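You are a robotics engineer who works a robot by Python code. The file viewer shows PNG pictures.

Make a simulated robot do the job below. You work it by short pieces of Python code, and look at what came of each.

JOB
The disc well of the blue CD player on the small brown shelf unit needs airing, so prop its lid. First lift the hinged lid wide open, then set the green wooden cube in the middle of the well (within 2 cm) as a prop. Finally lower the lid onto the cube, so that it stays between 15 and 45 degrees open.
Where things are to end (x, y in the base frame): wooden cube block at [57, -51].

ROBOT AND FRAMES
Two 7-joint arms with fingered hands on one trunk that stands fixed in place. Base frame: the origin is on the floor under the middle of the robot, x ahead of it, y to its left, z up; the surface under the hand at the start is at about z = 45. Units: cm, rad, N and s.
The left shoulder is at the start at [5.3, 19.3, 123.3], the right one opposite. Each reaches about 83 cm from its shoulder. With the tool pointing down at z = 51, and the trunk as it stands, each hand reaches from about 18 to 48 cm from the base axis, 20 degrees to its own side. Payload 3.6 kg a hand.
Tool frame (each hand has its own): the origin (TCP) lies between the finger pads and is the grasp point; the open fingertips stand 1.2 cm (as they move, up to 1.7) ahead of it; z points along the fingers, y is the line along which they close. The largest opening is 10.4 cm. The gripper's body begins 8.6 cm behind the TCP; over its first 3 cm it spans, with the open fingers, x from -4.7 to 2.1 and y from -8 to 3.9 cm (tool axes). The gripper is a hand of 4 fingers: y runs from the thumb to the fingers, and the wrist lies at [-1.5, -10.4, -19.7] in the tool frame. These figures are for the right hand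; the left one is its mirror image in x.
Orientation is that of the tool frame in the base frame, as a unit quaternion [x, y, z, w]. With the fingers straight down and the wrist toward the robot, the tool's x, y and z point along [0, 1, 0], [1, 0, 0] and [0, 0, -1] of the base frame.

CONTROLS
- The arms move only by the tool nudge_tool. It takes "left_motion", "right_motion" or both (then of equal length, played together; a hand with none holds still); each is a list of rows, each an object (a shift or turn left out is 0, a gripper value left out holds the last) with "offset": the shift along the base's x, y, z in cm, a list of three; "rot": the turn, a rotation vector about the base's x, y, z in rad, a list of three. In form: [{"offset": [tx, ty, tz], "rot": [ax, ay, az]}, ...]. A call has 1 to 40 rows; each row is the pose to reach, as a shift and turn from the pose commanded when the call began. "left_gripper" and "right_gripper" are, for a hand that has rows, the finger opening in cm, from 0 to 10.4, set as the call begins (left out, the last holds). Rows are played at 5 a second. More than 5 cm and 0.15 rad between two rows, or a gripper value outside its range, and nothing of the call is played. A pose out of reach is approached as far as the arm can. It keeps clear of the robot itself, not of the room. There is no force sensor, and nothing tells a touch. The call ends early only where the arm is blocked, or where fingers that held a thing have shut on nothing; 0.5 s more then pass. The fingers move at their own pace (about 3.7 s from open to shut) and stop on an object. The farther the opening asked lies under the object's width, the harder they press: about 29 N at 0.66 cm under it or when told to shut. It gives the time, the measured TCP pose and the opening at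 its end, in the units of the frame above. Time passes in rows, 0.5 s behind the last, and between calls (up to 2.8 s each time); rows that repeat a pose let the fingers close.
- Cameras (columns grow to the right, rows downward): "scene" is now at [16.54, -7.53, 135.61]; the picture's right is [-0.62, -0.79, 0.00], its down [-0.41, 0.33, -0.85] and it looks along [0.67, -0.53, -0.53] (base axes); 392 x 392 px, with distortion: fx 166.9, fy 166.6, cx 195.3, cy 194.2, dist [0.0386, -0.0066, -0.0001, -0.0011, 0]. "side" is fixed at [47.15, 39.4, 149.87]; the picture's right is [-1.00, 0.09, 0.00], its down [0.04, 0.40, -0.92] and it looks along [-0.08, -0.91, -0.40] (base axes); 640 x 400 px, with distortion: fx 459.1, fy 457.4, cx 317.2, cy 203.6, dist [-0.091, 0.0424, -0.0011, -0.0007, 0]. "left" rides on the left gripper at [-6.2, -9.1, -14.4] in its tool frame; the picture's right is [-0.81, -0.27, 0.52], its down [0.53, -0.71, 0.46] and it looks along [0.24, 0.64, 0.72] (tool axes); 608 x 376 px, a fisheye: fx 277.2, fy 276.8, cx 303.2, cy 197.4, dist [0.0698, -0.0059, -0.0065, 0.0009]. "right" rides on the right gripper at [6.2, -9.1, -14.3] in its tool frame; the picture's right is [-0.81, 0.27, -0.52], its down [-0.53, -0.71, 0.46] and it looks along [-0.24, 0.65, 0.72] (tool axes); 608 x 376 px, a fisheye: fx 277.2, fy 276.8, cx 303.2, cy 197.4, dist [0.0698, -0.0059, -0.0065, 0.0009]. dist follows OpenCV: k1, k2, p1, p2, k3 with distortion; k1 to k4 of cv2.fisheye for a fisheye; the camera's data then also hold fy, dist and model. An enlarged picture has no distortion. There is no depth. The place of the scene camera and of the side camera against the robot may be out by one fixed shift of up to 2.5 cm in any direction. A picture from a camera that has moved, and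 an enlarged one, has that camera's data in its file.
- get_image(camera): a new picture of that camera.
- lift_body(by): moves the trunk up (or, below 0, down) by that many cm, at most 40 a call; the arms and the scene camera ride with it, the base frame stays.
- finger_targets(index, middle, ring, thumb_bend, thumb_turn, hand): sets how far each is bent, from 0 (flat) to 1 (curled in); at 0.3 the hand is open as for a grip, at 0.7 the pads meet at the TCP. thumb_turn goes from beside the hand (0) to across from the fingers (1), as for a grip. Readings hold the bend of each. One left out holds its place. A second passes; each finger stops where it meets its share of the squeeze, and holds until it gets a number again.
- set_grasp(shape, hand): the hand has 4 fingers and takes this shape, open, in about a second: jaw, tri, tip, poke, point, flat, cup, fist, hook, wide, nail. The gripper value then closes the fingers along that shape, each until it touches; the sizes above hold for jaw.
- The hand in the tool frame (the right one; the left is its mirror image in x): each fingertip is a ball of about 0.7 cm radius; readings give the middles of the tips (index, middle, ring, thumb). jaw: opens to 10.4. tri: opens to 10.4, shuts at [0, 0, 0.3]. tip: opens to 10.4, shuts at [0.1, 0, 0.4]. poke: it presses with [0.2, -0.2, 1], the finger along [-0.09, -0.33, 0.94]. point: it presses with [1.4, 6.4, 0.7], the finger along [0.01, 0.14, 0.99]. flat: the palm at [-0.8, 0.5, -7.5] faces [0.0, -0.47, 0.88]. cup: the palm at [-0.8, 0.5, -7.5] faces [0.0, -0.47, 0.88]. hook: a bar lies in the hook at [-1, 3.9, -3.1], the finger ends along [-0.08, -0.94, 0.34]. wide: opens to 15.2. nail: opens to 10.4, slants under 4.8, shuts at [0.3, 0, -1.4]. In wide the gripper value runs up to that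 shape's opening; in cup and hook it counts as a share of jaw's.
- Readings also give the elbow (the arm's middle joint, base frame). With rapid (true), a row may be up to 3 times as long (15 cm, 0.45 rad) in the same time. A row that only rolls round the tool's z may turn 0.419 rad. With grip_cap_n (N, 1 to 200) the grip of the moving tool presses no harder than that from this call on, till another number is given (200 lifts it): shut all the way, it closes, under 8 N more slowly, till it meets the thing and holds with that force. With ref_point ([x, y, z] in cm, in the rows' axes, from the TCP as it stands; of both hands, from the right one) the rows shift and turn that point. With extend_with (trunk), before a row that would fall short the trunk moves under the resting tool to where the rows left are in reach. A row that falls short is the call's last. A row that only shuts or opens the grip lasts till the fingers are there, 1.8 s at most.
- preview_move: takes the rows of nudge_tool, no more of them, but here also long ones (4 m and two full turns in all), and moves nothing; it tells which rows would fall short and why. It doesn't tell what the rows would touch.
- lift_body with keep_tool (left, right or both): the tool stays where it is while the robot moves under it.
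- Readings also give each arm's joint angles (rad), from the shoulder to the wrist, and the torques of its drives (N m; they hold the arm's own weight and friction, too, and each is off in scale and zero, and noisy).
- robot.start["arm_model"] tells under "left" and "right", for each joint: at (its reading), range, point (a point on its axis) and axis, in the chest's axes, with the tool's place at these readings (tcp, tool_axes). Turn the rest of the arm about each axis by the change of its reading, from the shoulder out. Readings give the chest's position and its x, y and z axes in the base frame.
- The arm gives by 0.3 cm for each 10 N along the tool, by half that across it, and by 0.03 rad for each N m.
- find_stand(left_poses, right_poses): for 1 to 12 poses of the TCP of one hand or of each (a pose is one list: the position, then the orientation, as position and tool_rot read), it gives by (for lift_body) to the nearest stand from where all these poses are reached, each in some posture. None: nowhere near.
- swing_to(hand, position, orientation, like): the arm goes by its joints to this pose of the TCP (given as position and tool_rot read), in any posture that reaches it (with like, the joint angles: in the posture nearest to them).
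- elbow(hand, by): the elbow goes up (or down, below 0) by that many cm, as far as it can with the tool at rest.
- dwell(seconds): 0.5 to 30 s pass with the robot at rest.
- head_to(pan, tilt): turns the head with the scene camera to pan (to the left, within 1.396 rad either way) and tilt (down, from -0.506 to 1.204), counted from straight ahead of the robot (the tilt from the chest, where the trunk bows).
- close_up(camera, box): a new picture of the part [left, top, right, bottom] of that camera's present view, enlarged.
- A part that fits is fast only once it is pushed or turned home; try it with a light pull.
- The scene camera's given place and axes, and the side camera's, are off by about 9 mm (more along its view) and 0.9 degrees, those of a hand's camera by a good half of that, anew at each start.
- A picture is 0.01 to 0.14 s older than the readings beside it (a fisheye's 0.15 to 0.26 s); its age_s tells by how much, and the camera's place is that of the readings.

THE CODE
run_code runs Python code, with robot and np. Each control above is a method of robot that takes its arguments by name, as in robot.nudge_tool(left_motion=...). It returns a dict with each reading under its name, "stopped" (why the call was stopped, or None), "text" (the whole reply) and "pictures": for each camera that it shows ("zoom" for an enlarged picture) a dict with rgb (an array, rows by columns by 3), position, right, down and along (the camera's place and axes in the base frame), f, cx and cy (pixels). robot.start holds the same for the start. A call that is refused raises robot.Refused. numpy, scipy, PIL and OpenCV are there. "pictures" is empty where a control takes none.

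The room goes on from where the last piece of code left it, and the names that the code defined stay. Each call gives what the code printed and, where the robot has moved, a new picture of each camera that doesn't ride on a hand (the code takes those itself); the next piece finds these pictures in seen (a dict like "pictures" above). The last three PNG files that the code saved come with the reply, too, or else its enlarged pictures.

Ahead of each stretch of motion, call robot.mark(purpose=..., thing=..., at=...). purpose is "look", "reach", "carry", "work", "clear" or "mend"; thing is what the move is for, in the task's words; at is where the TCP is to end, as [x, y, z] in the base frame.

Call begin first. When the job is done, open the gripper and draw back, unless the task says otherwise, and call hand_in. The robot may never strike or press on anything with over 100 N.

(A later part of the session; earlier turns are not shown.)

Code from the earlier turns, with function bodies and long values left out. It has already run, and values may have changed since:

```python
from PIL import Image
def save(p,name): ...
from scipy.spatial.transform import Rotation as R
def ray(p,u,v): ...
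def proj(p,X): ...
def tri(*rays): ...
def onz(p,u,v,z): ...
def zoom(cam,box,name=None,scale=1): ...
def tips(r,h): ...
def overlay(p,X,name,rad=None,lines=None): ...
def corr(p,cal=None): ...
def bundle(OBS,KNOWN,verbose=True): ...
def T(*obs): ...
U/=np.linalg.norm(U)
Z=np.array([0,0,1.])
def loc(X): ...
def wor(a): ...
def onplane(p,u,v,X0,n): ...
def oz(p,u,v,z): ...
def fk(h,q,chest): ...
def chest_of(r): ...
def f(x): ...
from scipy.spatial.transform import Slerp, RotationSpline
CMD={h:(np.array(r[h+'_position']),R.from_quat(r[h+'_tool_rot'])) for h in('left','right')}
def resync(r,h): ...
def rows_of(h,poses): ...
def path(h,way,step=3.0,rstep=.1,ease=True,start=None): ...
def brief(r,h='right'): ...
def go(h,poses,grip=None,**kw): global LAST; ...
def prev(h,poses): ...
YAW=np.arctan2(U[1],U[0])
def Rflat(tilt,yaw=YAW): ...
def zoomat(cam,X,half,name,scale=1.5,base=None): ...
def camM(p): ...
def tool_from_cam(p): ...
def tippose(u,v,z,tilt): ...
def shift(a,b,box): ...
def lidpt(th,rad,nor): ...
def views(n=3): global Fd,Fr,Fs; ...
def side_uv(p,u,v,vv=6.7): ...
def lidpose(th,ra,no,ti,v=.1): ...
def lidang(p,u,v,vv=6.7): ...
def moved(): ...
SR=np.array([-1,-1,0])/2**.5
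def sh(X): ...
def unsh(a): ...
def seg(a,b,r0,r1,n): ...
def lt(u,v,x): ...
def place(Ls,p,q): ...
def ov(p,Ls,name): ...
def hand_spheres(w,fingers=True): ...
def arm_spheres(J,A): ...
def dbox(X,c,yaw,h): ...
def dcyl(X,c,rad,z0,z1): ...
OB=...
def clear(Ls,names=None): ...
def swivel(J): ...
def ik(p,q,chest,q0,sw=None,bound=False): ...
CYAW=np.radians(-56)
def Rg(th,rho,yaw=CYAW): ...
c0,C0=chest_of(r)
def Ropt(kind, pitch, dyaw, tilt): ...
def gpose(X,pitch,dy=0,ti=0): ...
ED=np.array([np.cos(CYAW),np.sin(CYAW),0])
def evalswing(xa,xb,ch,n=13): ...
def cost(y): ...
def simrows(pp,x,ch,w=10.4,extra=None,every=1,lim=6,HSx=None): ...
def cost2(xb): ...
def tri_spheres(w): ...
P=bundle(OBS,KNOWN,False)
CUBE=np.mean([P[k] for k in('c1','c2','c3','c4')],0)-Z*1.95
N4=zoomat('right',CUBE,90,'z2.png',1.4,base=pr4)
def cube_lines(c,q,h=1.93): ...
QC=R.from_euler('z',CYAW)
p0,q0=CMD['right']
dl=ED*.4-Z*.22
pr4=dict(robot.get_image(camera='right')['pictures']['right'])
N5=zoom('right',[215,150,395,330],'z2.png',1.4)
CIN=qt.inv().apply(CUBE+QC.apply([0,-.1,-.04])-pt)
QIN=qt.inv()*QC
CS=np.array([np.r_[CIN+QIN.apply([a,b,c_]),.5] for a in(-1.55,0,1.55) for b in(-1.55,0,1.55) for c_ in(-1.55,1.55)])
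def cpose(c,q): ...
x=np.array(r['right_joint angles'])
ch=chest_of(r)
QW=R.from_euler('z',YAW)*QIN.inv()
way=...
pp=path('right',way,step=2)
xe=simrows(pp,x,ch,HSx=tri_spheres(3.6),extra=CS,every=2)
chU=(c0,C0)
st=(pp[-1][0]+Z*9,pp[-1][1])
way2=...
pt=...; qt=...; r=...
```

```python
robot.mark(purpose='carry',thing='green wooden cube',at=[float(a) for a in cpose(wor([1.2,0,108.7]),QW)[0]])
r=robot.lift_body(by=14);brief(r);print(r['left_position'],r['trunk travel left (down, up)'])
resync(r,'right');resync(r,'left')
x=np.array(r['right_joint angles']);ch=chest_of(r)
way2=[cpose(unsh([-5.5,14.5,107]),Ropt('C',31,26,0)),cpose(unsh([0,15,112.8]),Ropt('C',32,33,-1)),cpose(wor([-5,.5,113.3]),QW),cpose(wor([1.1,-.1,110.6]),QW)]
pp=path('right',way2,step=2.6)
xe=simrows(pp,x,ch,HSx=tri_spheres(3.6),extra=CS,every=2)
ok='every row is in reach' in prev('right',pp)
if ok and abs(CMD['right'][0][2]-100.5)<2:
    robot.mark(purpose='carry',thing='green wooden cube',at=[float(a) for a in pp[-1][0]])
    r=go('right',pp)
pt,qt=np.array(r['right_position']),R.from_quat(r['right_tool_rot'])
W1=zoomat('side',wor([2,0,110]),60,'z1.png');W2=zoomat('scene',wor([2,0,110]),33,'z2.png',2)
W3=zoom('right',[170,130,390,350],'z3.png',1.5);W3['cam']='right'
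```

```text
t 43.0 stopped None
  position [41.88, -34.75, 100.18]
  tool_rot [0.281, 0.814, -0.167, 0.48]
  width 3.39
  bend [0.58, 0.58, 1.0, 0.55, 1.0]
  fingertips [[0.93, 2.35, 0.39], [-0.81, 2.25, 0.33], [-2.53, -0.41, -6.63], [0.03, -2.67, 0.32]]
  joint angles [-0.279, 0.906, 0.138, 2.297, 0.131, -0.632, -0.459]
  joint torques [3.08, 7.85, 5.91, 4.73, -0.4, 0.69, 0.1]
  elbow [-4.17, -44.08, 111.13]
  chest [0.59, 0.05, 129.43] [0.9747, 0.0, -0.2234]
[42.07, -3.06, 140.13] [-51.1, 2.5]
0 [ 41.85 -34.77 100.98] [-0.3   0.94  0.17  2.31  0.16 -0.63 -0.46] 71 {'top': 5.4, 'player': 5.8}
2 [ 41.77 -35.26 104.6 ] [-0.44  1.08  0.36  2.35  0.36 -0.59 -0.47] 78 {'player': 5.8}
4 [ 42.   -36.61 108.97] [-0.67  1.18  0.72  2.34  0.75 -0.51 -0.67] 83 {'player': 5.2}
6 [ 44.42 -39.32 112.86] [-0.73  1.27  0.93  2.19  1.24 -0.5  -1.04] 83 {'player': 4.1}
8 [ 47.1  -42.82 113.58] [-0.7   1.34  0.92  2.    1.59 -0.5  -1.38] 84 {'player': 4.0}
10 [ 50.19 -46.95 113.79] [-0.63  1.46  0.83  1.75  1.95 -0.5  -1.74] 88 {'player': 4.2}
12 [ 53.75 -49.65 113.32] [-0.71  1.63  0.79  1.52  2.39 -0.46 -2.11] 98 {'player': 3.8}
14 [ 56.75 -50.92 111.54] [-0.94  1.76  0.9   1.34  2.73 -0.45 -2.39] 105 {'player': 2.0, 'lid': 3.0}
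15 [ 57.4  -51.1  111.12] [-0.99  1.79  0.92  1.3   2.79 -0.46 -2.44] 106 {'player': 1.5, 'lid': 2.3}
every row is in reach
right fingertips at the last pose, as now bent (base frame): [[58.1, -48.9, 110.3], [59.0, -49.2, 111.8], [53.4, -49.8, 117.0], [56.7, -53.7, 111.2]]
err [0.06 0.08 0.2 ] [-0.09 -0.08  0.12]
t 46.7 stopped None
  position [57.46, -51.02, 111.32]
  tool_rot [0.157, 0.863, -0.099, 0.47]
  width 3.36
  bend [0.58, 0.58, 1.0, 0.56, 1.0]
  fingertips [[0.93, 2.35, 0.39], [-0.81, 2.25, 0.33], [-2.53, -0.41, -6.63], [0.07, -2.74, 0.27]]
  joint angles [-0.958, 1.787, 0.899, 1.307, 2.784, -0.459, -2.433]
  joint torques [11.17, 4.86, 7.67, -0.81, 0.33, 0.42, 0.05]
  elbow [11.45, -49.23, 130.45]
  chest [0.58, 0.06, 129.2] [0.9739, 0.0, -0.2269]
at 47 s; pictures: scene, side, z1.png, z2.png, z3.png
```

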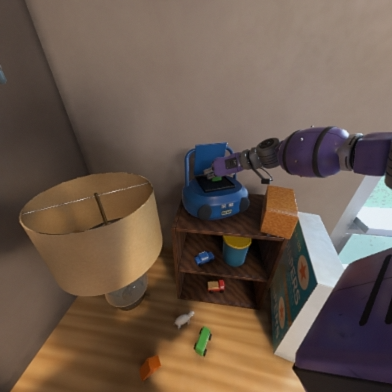

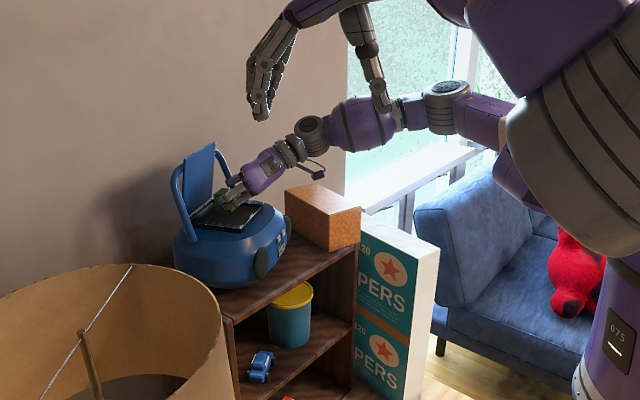

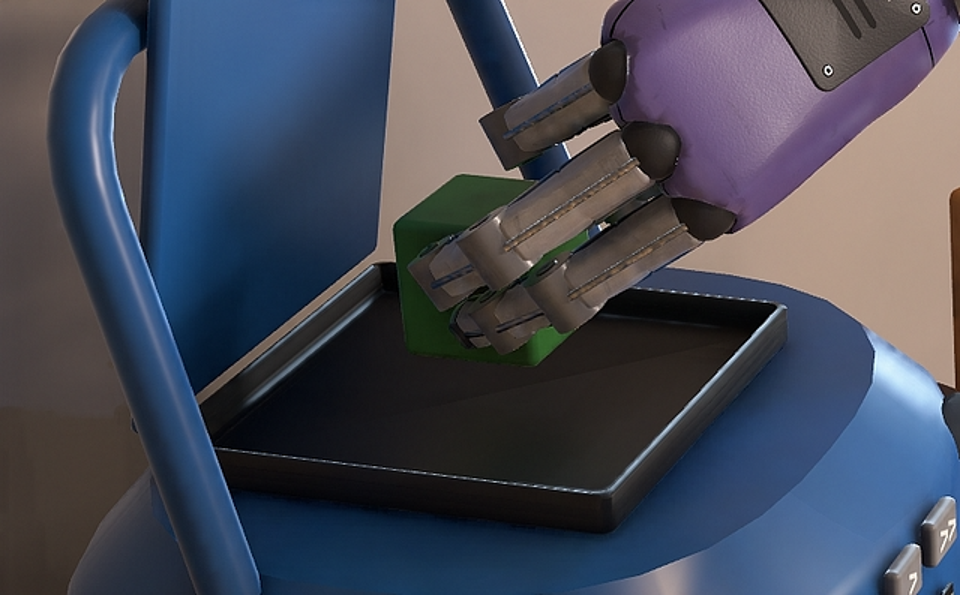

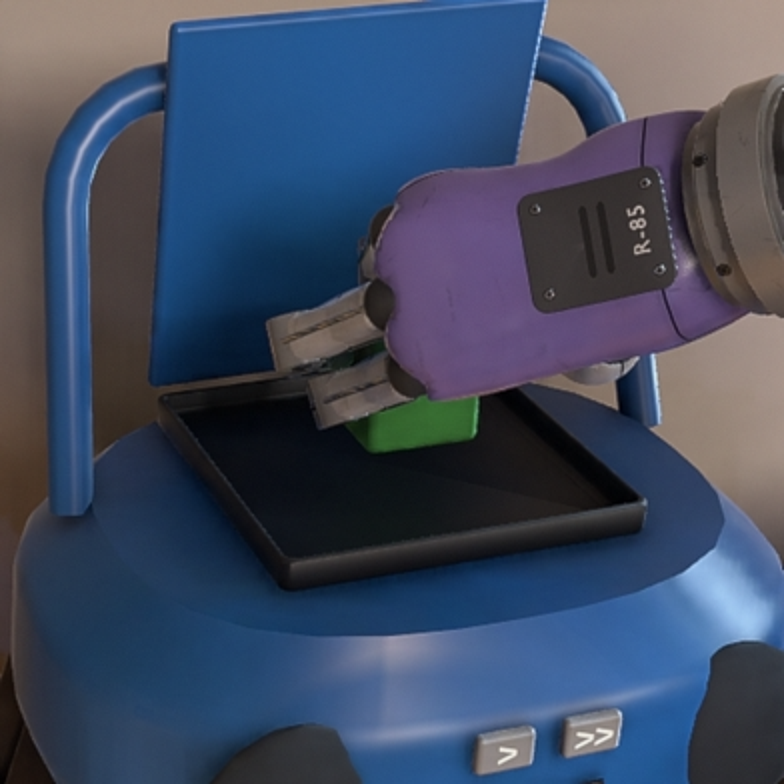

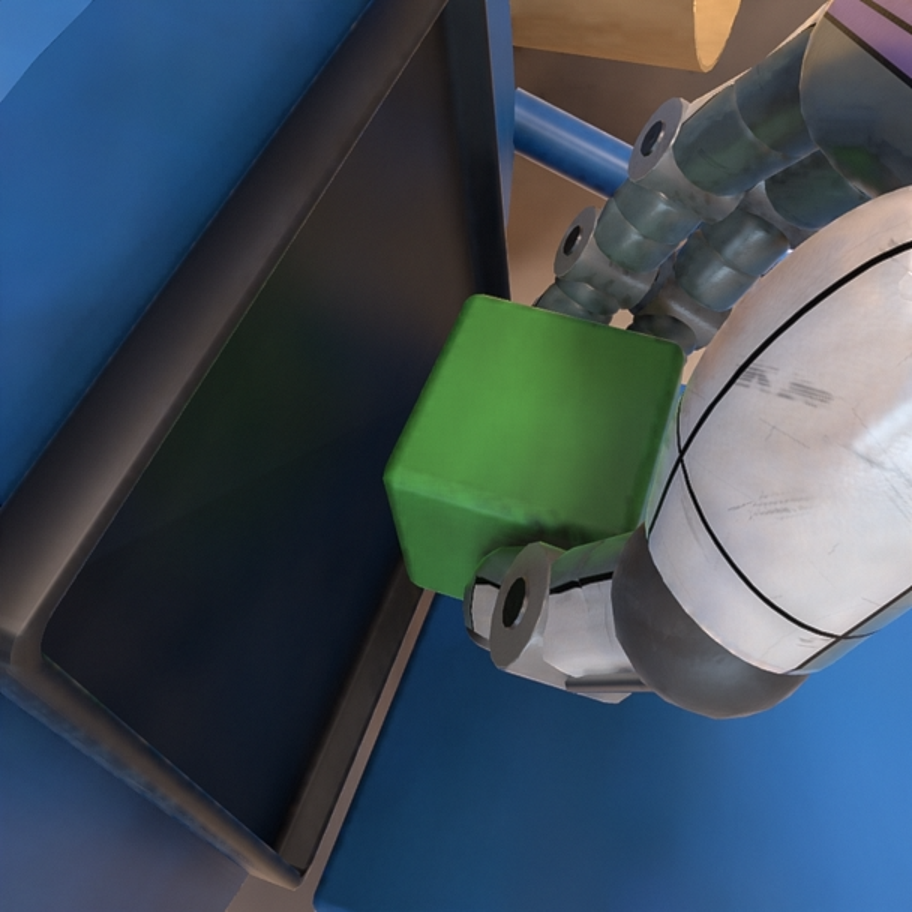

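```python
print('cube FLb',loc(T((W1,535,365),(W2,372,452),(W3,471,295))[0]),'FRb',loc(T((W2,477,439),(W3,384,477))[0]))
print('cube BLb',side_uv(W1,407,352,1.7),'BLt',side_uv(W1,394,224,1.7),'BRt',side_uv(W1,458,175,-2.1),'FLb',side_uv(W1,535,365,1.7))
print('pred',loc(pt+qt.apply(CIN)))
print('well FR top',loc(T((W1,783,305),(W2,644,498),(W3,22,645))[0]),'BR',loc(T((W1,377,263),(W3,298,885))[0]),'FL',loc(T((W1,611,492),(W2,284,564))[0]))
for z in(106.7,106.9,107.1):
    print(z,'right wall foot',loc(oz(W1,700,322,z)),loc(oz(W2,570,473,z)),'left foot',loc(oz(W3,460,150,z)),'back foot',loc(oz(W3,335,720,z)),loc(oz(W1,300,365,z)))
W4=zoom('side',[215,190,275,228],'z1.png',1.5);W4['cam']='side'
Image.fromarray(np.clip(W4['rgb'].astype(float)*2.2,0,255).astype(np.uint8)).save('z1.png')
```

```text
cube FLb [ -0.42   1.93 109.04] FRb [ -0.6   -1.89 109.09]
cube BLb [  3.5    1.7  108.84] BLt [  3.52   1.7  112.62] BRt [  3.45  -2.1  112.61] FLb [ -0.3    1.7  108.88]
pred [  1.13  -0.   110.8 ]
well FR top [ -4.32  -6.35 107.81] BR [  8.62  -6.48 107.72] FL [ -4.58   6.62 107.86]
106.7 right wall foot [ -1.54  -6.79 106.7 ] [  0.09  -6.08 106.7 ] left foot [  1.42   7.14 106.7 ] back foot [ 10.1   -3.18 106.7 ] [  8.39  -1.03 106.7 ]
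106.9 right wall foot [ -1.72  -6.36 106.9 ] [ -0.25  -5.88 106.9 ] left foot [  1.     6.73 106.9 ] back foot [  9.45  -3.31 106.9 ] [  8.15  -0.63 106.9 ]
107.1 right wall foot [ -1.9   -5.94 107.1 ] [ -0.59  -5.67 107.1 ] left foot [  0.58   6.33 107.1 ] back foot [  8.8   -3.44 107.1 ] [  7.92  -0.23 107.1 ]
at 47 s; pictures: z1.png
```

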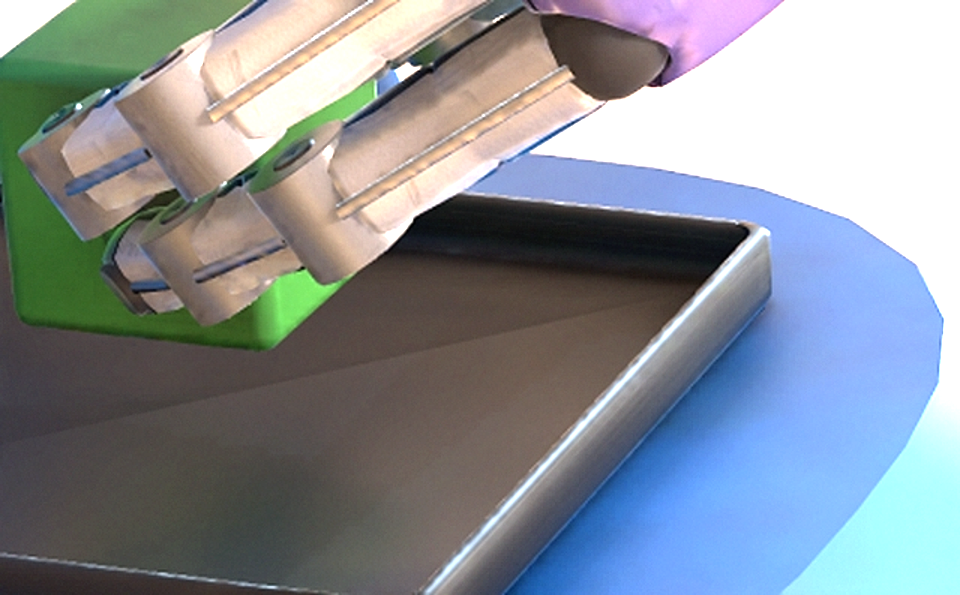

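```python
p0,q0=CMD['right']
pp=[(p0-Z*d,q0) for d in(.4,.9,1.35,1.65,1.85)]
prev('right',pp)
robot.mark(purpose='carry',thing='green wooden cube',at=[float(a) for a in pp[-1][0]])
r=go('right',pp)
W1b=zoomat('side',wor([2,0,110]),60,'z1.png');W2b=zoomat('scene',wor([2,0,110]),33,'z2.png',2)
W3b=zoom('right',[170,130,390,350],'z3.png',1.5);W3b['cam']='right'
print(shift(W3,W3b,[375,440,440,520]),shift(W1,W1b,[390,200,425,250]))
```

```text
every row is in reach
right fingertips at the last pose, as now bent (base frame): [[58.1, -48.9, 108.5], [59.0, -49.2, 110.0], [53.4, -49.8, 115.2], [56.6, -53.7, 109.3]]
err [-0.04  0.14  0.17] [-0.04 -0.09  0.02]
t 48.0 stopped None
  position [57.36, -50.96, 109.44]
  tool_rot [0.158, 0.863, -0.099, 0.47]
  width 3.36
  bend [0.58, 0.58, 1.0, 0.56, 1.0]
  fingertips [[0.93, 2.35, 0.39], [-0.81, 2.25, 0.33], [-2.53, -0.41, -6.63], [0.0, -2.71, 0.34]]
  joint angles [-1.051, 1.792, 0.946, 1.295, 2.873, -0.44, -2.532]
  joint torques [9.91, 4.2, 6.91, -1.22, 0.31, 0.12, 0.07]
  elbow [11.69, -49.16, 129.92]
  chest [0.54, 0.07, 129.21] [0.974, 0.0, -0.2265]
(2, 0, 0.97) (218, -139, 0.87)
at 48 s; pictures: scene, side, z1.png, z2.png, z3.png
```

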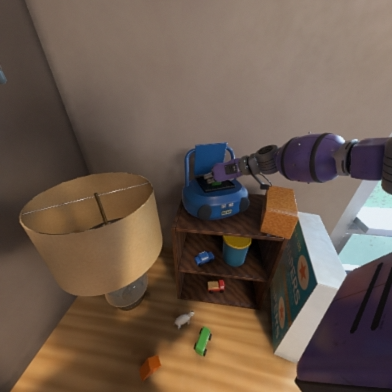

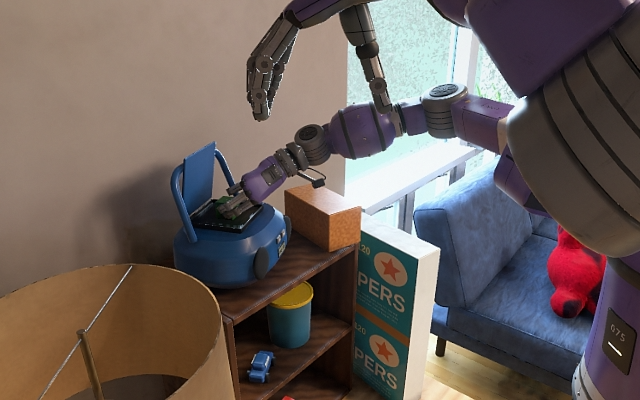

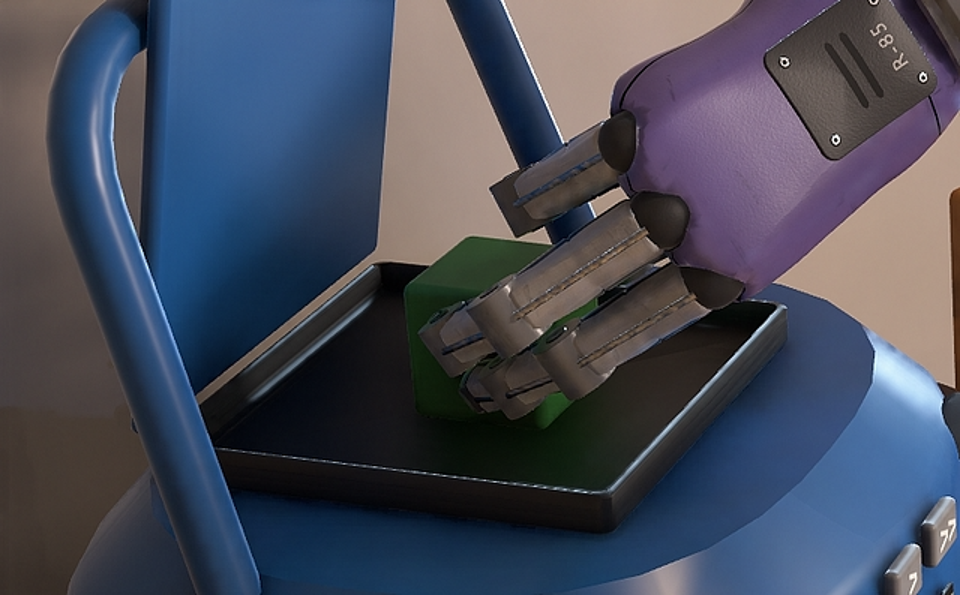

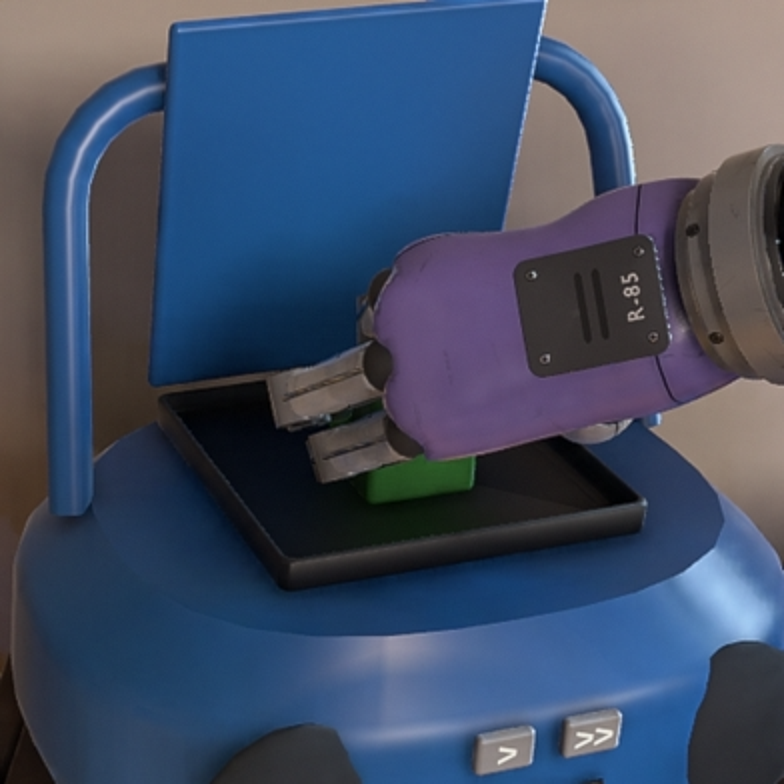

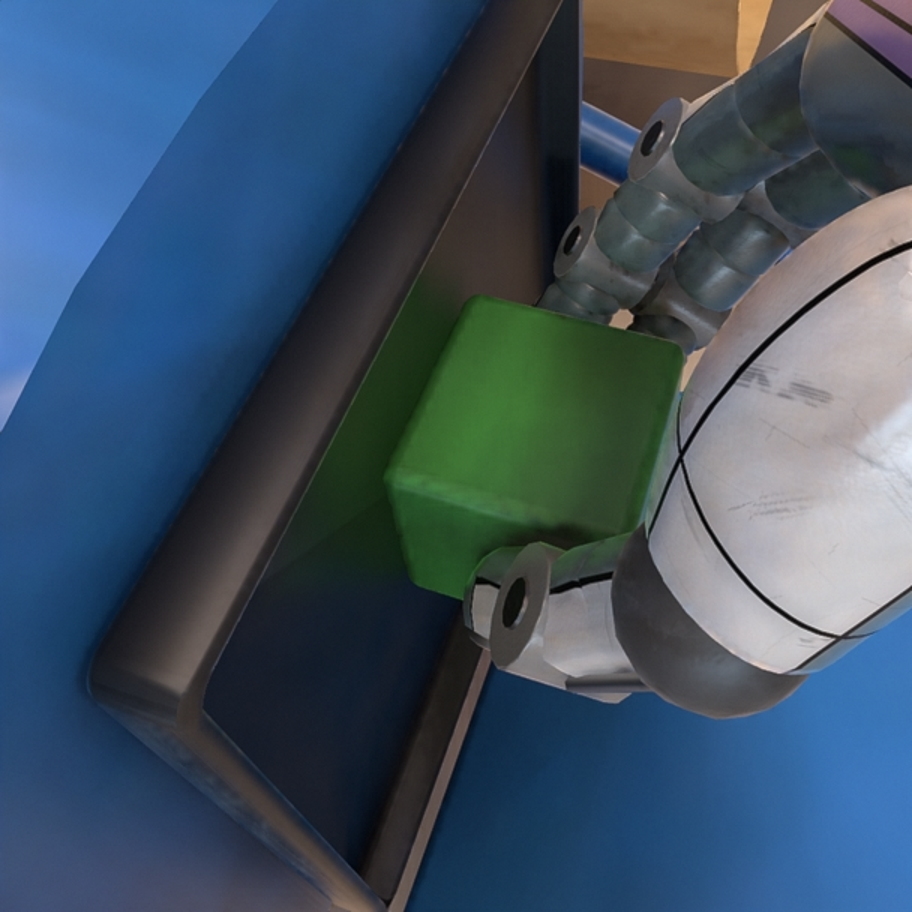

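```python
print('BLt',side_uv(W1b,404,288,1.8),'FLb',side_uv(W1b,544,429,1.8))
p0,q0=CMD['right']
pp=[(p0-Z*d+U*d*.3,q0) for d in(.18,.32)]
prev('right',pp)
r=go('right',pp)
W1c=zoomat('side',wor([2,0,110]),60,'z1.png')
W3c=zoom('right',[170,130,390,350],'z3.png',1.5);W3c['cam']='right'
print(shift(W3b,W3c,[375,440,440,520]),shift(W1b,W1c,[395,228,490,310]),shift(W1b,W1c,[760,20,930,160]),shift(W1b,W1c,[570,460,660,540]))
```

```text
BLt [  3.35   1.8  110.8 ] FLb [ -0.46   1.8  107.02]
every row is in reach
right fingertips at the last pose, as now bent (base frame): [[58.2, -48.9, 108.2], [59.1, -49.3, 109.7], [53.5, -49.9, 114.9], [56.8, -53.7, 109.1]]
err [0.13 0.03 0.36] [ 0.08 -0.27 -0.03]
t 48.8 stopped None
  position [57.62, -51.11, 109.31]
  tool_rot [0.159, 0.862, -0.098, 0.471]
  width 3.39
  bend [0.58, 0.58, 1.0, 0.55, 1.0]
  fingertips [[0.93, 2.35, 0.39], [-0.81, 2.25, 0.33], [-2.53, -0.41, -6.63], [0.0, -2.71, 0.34]]
  joint angles [-1.077, 1.794, 0.972, 1.286, 2.878, -0.443, -2.541]
  joint torques [7.66, 3.44, 5.21, -0.89, 0.13, -0.02, 0.12]
  elbow [12.17, -48.93, 129.78]
  chest [0.53, -0.05, 129.4] [0.9741, -0.0001, -0.226]
(5, 4, 0.98) (-3, 0, 0.98) (-2, 3, 0.97) (0, 0, 1.0)
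at 49 s; pictures: scene, side, z1.png, z3.png
```

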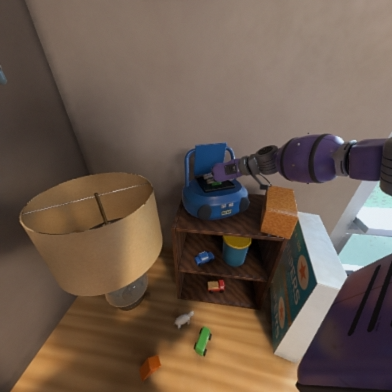

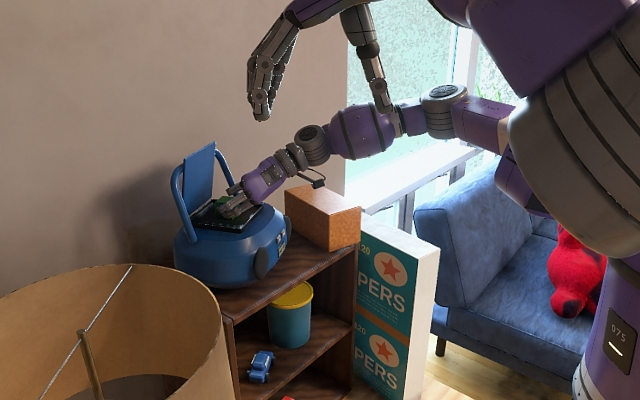

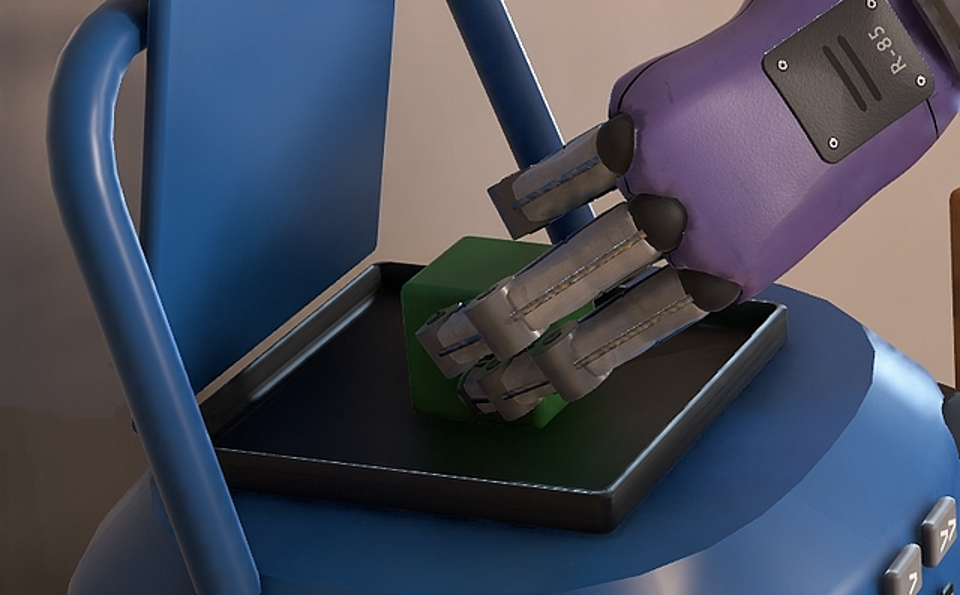

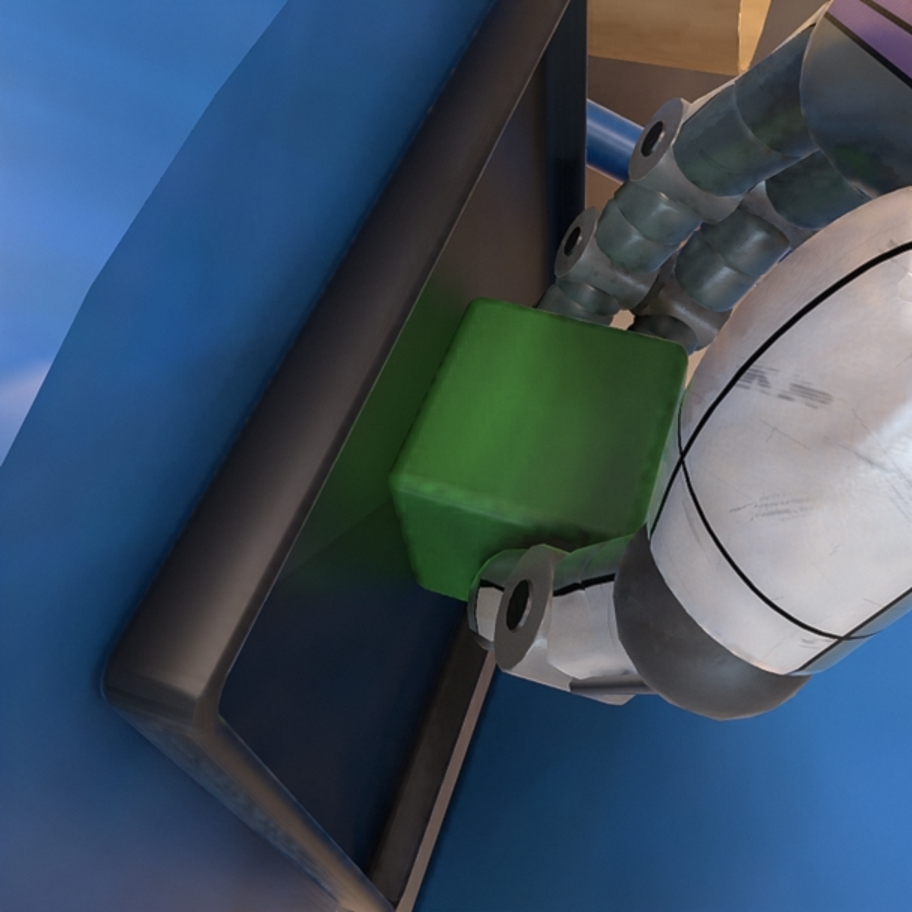

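```python
HG=np.array([8.95,108.05]);FT=np.array([0,3.95,.4])
def fpose(u,z,tilt,v=0):
    q=Rflat(tilt);return wor([u,v,z])-q.apply(FT),q
def flid(th,ra,no,tilt): return fpose(*lidpt(th,ra,no),tilt)
def dlid(X,th):
    a=loc(X);t=np.radians(th);w=a[:,[0,2]]-HG
    Y=np.c_[w@[-np.cos(t),np.sin(t)]-7,a[:,1],w@[np.sin(t),np.cos(t)]];d=np.abs(Y)-[7.05,6.85,.28]
    return np.linalg.norm(np.maximum(d,0),axis=1)+np.minimum(d.max(1),0)
def hpts(ang):
    t=np.radians(ang);L=[(l,s*11.2) for l in np.arange(0,12,.5) for s in(-1,1)]+[(14.25,v) for v in np.arange(-8,8.1,.4)]+[(11.25+3*np.sin(a),s*(8.2+3*np.cos(a))) for a in np.linspace(0,1.57,8) for s in(-1,1)]
    return wor([[4.1+l*np.sin(t),v,105.9+l*np.cos(t)] for l,v in L])
LIDA,HANG=80,16
OB['lid']=lambda X:dlid(X,LIDA)
OB['handle']=lambda X:np.linalg.norm(X[:,None]-hpts(HANG)[None],axis=2).min(1)-.85
OB['cube']=lambda X:dbox(X,wor([1.5,0,108.95]),np.degrees(YAW),[1.93]*3)
ROOM=[k for k in OB if k!='body']
p0,q0=CMD['right'];qL=Rflat(25);sl=Slerp([0,1],R.concatenate([q0,qL]))
rel=[(p0+Z*.2,q0)]+[(p0+Z*.35,q0)]*4
way=[(p0+Z*3.5-U*2.2,q0),(wor([-5,0,117.5]),sl(.3)),(wor([-3.5,0,121.5]),sl(.7)),fpose(4.5,124.6,25),fpose(7.6,123.6,25),flid(80,14.6,1.35,25)]
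pp=path('right',way,step=2,rstep=.12,start=rel[-1])
x=np.array(r['right_joint angles']);ch=chest_of(r)
xe=simrows(pp,x,ch,HSx=tri_spheres(6.4),lim=4)
prev('right',rel+pp);print(len(rel+pp))
```

```text
0 [ 57.17 -51.02 109.8 ] [-1.04  1.78  0.95  1.31  2.83 -0.44 -2.5 ] 107 {'player': 0.8, 'cube': 0.8}
1 [ 56.53 -50.79 110.79] [-0.97  1.75  0.91  1.35  2.75 -0.44 -2.42] 106 {'player': 1.8, 'cube': 1.0}
2 [ 55.67 -50.48 112.09] [-0.88  1.71  0.88  1.41  2.61 -0.44 -2.3 ] 103 {'player': 3.1, 'cube': 1.2}
3 [ 54.66 -50.13 113.45] [-0.79  1.66  0.85  1.5   2.42 -0.42 -2.05] 99 {'cube': 2.0}
4 [ 53.56 -49.74 114.74] [-0.73  1.59  0.87  1.59  2.16 -0.4  -1.71] 94 {'cube': 3.4}
5 [ 52.58 -49.4  115.93] [-0.72  1.54  0.92  1.66  1.91 -0.41 -1.37] 90 {}
6 [ 51.95 -49.18 116.99] [-0.71  1.51  0.96  1.72  1.7  -0.42 -1.07] 88 {}
7 [ 51.86 -49.15 117.9 ] [-0.7   1.51  0.98  1.75  1.53 -0.44 -0.8 ] 87 {}
8 [ 51.97 -49.19 118.72] [-0.69  1.51  0.99  1.77  1.39 -0.46 -0.55] 86 {}
9 [ 52.17 -49.26 119.48] [-0.67  1.52  0.99  1.78  1.26 -0.49 -0.33] 85 {}
10 [ 52.44 -49.36 120.17] [-0.66  1.54  1.    1.78  1.17 -0.53 -0.12] 85 {}
11 [ 52.78 -49.48 120.8 ] [-0.66  1.57  1.    1.78  1.09 -0.57  0.07] 85 {}
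12 [ 53.16 -49.61 121.36] [-0.65  1.59  1.01  1.77  1.03 -0.62  0.24] 86 {}
13 [ 53.65 -49.79 121.9 ] [-0.66  1.63  1.02  1.75  1.   -0.66  0.39] 86 {}
14 [ 54.42 -50.07 122.46] [-0.66  1.67  1.02  1.71  0.99 -0.7   0.52] 87 {}
15 [ 55.42 -50.42 122.94] [-0.67  1.72  1.03  1.66  0.99 -0.74  0.64] 89 {'lid': 3.4}
16 [ 56.58 -50.84 123.24] [-0.69  1.78  1.03  1.59  1.01 -0.76  0.75] 91 {'lid': 2.5}
17 [ 58.04 -51.36 123.21] [-0.72  1.84  1.03  1.51  1.04 -0.75  0.8 ] 93 {'lid': 1.6, 'handle': 3.5}
18 [ 59.76 -51.98 122.67] [-0.76  1.9   1.03  1.41  1.07 -0.69  0.78] 96 {'lid': 0.9, 'handle': 2.4}
19 [ 60.26 -52.16 122.  ] [-0.78  1.91  1.02  1.39  1.07 -0.67  0.79] 97 {'lid': 0.6, 'handle': 1.6}
20 [ 60.32 -52.18 121.36] [-0.8   1.91  1.02  1.39  1.06 -0.66  0.8 ] 98 {'lid': 0.4, 'handle': 1.0}
every row is in reach
right fingertips at the last pose, as now bent (base frame): [[62.8, -52.1, 122.2], [62.2, -53.8, 122.2], [56.5, -53.4, 127.4], [58.2, -51.4, 120.2]]
26
at 49 s; pictures: scene, side
```

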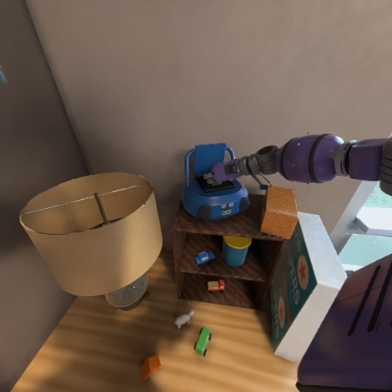

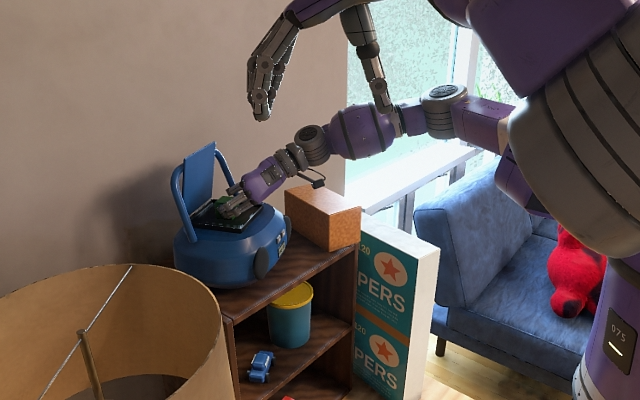

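```python
robot.mark(purpose='clear',thing='green wooden cube',at=[float(a) for a in p0+Z*.25])
r=go('right',[(p0+Z*.15,q0)]+[(p0+Z*.25,q0)]*3,grip=6.4)
if r['right_width']>5.6:
    way=[(p0+Z*3.7-U*2.2,q0),(wor([-4.5,0,117.5]),sl(.3)),(wor([-3.5,0,121.5]),sl(.7)),fpose(4.5,124.8,25),fpose(7.6,124,25),fpose(7.9,122.7,25)]
    pp=path('right',way,step=1.8,rstep=.095)
    robot.mark(purpose='reach',thing='hinged lid of the blue CD player',at=[float(a) for a in pp[-1][0]])
    r=go('right',pp);print(loc(tips(r,'right')))
def views():
    global Fs,Fd,Fr
    Fs=zoom('scene',[172,125,272,225],'z1.png',2);Fs['cam']='scene'
    Fd=zoom('side',[160,115,320,245],'z2.png',1.6);Fd['cam']='side'
    Fr=dict(robot.get_image(camera='right')['pictures']['right']);Fr['cam']='right';save(Fr,'r.png')
views()
```

```text
err [0.03 0.03 0.21] [ 0.08 -0.01  0.06]
t 50.1 stopped None
  position [57.52, -51.11, 109.41]
  tool_rot [0.158, 0.863, -0.098, 0.469]
  width 6.22
  bend [0.45, 0.46, 0.96, 0.47, 0.99]
  fingertips [[0.85, 3.96, 0.35], [-0.86, 3.86, 0.35], [-2.48, -0.65, -5.68], [-0.05, -3.99, 0.22]]
  joint angles [-1.072, 1.796, 0.967, 1.286, 2.869, -0.445, -2.532]
  joint torques [11.12, 4.2, 7.62, -0.97, 0.38, 0.22, 0.07]
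  elbow [12.17, -48.93, 129.78]
  chest [0.56, 0.13, 129.25] [0.9739, 0.0, -0.2269]
err [-0.13 -0.11  0.25] [-0.13 -0.26  0.19]
t 55.7 stopped None
  position [60.34, -52.34, 121.64]
  tool_rot [0.797, 0.563, 0.126, 0.179]
  width 6.37
  bend [0.45, 0.45, 0.95, 0.45, 0.99]
  fingertips [[0.85, 3.96, 0.35], [-0.86, 3.86, 0.35], [-2.43, -0.63, -5.42], [-0.05, -3.99, 0.22]]
  joint angles [-0.745, 1.918, 0.956, 1.388, 1.075, -0.639, 0.806]
  joint torques [12.38, 7.28, 7.84, -1.43, -0.45, 0.73, 0.1]
  elbow [14.44, -48.03, 134.74]
  chest [0.55, 0.14, 129.29] [0.9742, 0.0, -0.2255]
[[  7.8    0.72 123.01]
 [  7.71  -0.99 122.97]
 [  1.19  -2.58 126.27]
 [  0.56  -0.21 119.74]]
at 56 s; pictures: scene, side, z1.png, z2.png, r.png
```

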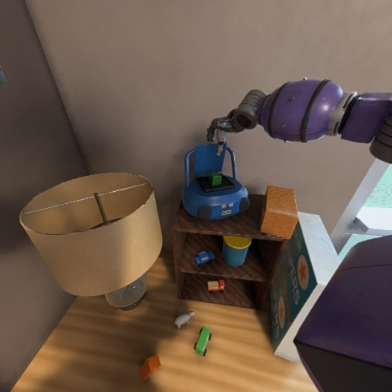

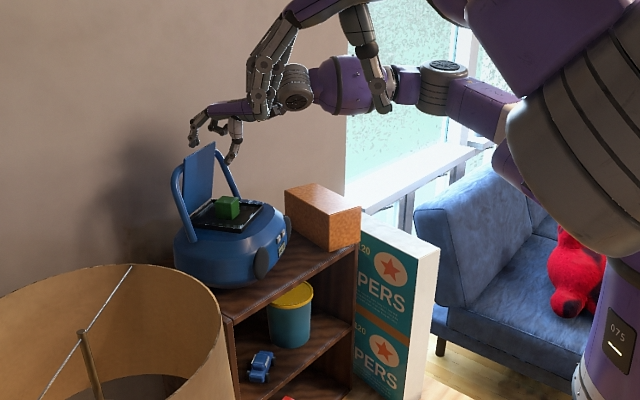

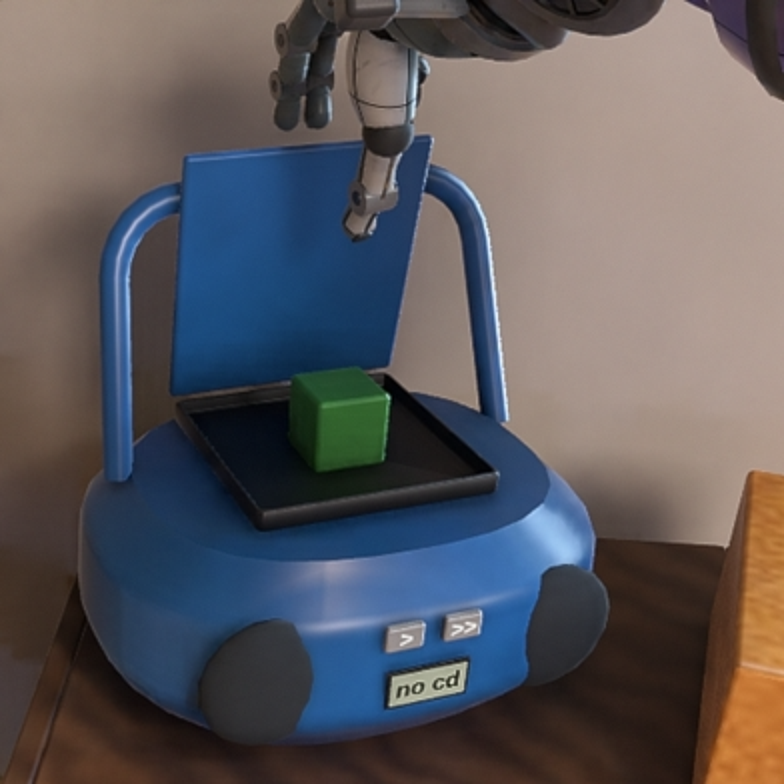

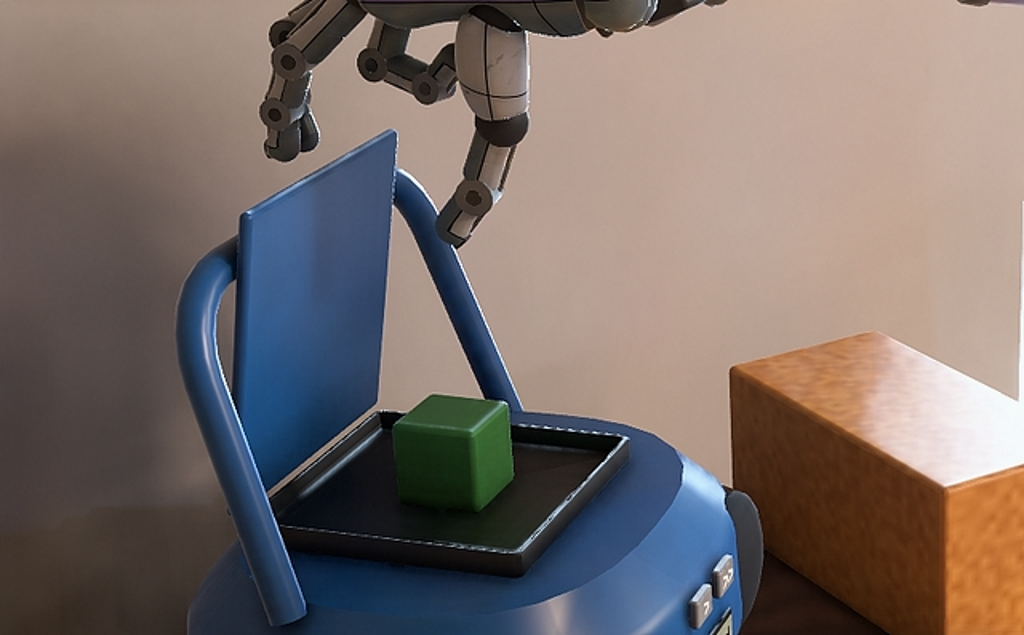

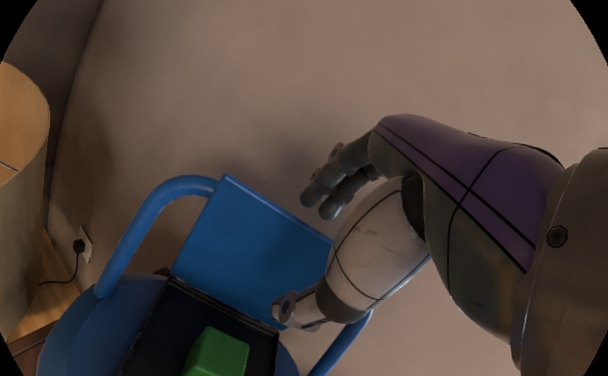

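```python
cc=[T((Fs,*a),(Fd,*b))[0] for a,b in[((291,376),(393,427)),((320,403),(471,434)),((390,395),(509,403)),((358,367),(432,395))]]
print(loc(cc));CC=np.mean(cc,0);print('cube top centre',CC,loc(CC))
wc=[T((Fs,*a),(Fd,*b))[0] for a,b in[((262,512),(520,552)),((498,475),(627,438)),((388,373),(380,411))]]
print(loc(wc),'well centre',(wc[0]+wc[2])/2,loc((wc[0]+wc[2])/2))
print('lid top',loc(T((Fs,185,156),(Fd,244,214))[0]),loc(T((Fs,432,137),(Fd,393,131))[0]),'index',loc(T((Fs,287,116),(Fd,283,144))[0]))
overlay(corr(Fd),tips(r,'right')[:2],'z2.png',.7,[hpts(16)[48:89]])
```

```text
[[  3.39   1.87 110.84]
 [ -0.32   1.82 110.91]
 [ -0.45  -1.99 110.87]
 [  3.32  -1.94 110.87]]
cube top centre [ 57.94 -51.39 110.88] [  1.49  -0.06 110.88]
[[ -4.39   6.38 107.75]
 [ -4.3   -6.47 107.6 ]
 [  8.5   -6.5  107.7 ]] well centre [ 58.47 -51.58 107.73] [  2.06  -0.06 107.73]
lid top [  6.53   6.73 121.9 ] [  6.59  -6.78 121.76] index [  7.84   0.87 123.12]
at 56 s; pictures: z2.png
```

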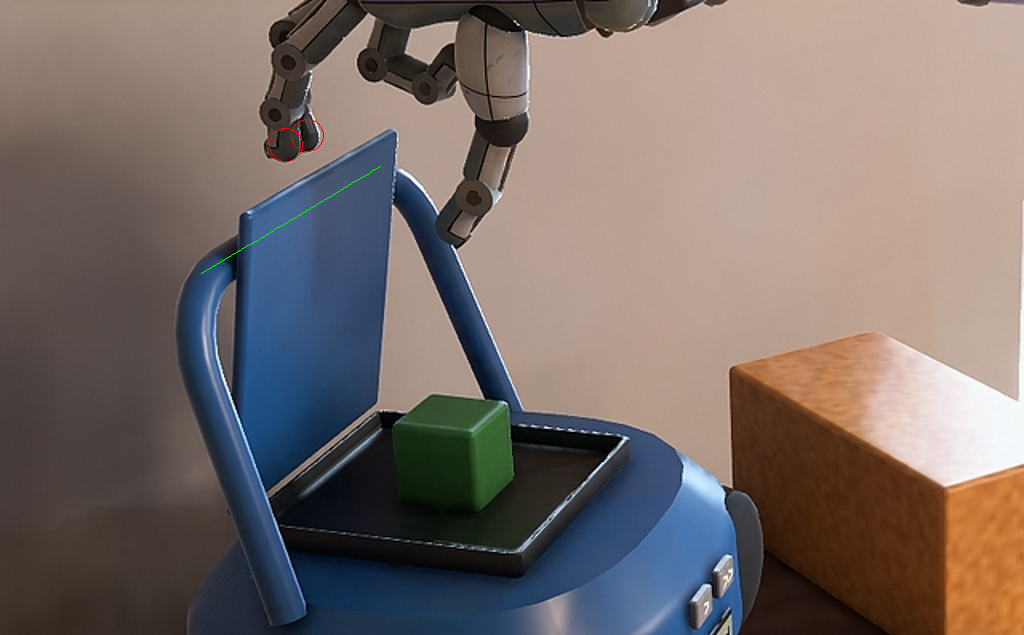

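```python
Fd0,Fs0=Fd,Fs
pp=[fpose(u,z,25) for u,z in[(7.92,122.35),(7.93,121.85),(7.9,121.45),(7.85,121.2)]]
robot.mark(purpose='reach',thing='hinged lid of the blue CD player',at=[float(a) for a in pp[-1][0]])
r=go('right',pp);tp=loc(tips(r,'right'));print(tp)
if tp[:2,2].mean()<121.75:
    robot.mark(purpose='work',thing='hinged lid of the blue CD player',at=[float(a) for a in pp[-1][0]])
    r=go('right',[pp[-1]],grip=1.4,grip_cap_n=8);print(loc(tips(r,'right')))
views()
def moved(): print('buttons',shift(Fd0,Fd,[685,550,740,630]),'well',shift(Fd0,Fd,[480,530,550,585]),'handle',shift(Fd0,Fd,[165,250,225,330]),'cube',shift(Fd0,Fd,[455,470,520,520]))
moved()
```

```text
err [ 0.03 -0.09  0.33] [-0.16 -0.41  0.2 ]
t 56.8 stopped None
  position [60.45, -52.31, 120.22]
  tool_rot [0.797, 0.563, 0.127, 0.18]
  width 6.37
  bend [0.45, 0.45, 0.95, 0.45, 0.99]
  fingertips [[0.85, 3.96, 0.35], [-0.86, 3.86, 0.35], [-2.43, -0.63, -5.42], [-0.05, -3.99, 0.22]]
  joint angles [-0.771, 1.913, 0.944, 1.395, 1.035, -0.609, 0.85]
  joint torques [12.27, 7.05, 7.73, -1.35, -0.37, 0.72, 0.08]
  elbow [13.83, -47.55, 134.26]
  chest [0.52, 0.12, 129.29] [0.9743, 0.0, -0.2252]
[[  7.89   0.79 121.61]
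 [  7.8   -0.92 121.56]
 [  1.27  -2.52 124.84]
 [  0.65  -0.14 118.31]]
err [ 0.05 -0.08  0.33] [-0.07 -0.35  0.21]
t 58.3 stopped None
  position [60.47, -52.3, 120.22]
  tool_rot [0.797, 0.563, 0.127, 0.179]
  width 1.33
  bend [0.65, 0.65, 0.95, 0.65, 1.0]
  fingertips [[0.76, 1.35, 0.4], [-0.94, 1.35, 0.44], [-2.54, -0.68, -5.64], [-0.05, -1.29, 0.27]]
  joint angles [-0.771, 1.915, 0.944, 1.395, 1.037, -0.609, 0.85]
  joint torques [12.61, 6.69, 7.96, -1.23, -0.4, 0.62, 0.07]
  elbow [14.11, -47.96, 134.5]
  chest [0.53, 0.13, 129.29] [0.9743, 0.0, -0.2253]
[[  5.57   0.7  120.44]
 [  5.59  -1.   120.4 ]
 [  1.16  -2.62 125.02]
 [  3.13  -0.11 119.42]]
buttons (0, 0, 1.0) well (0, 0, 1.0) handle (0, 1, 0.95) cube (0, 0, 1.0)
at 58 s; pictures: scene, side, z1.png, z2.png, r.png
```

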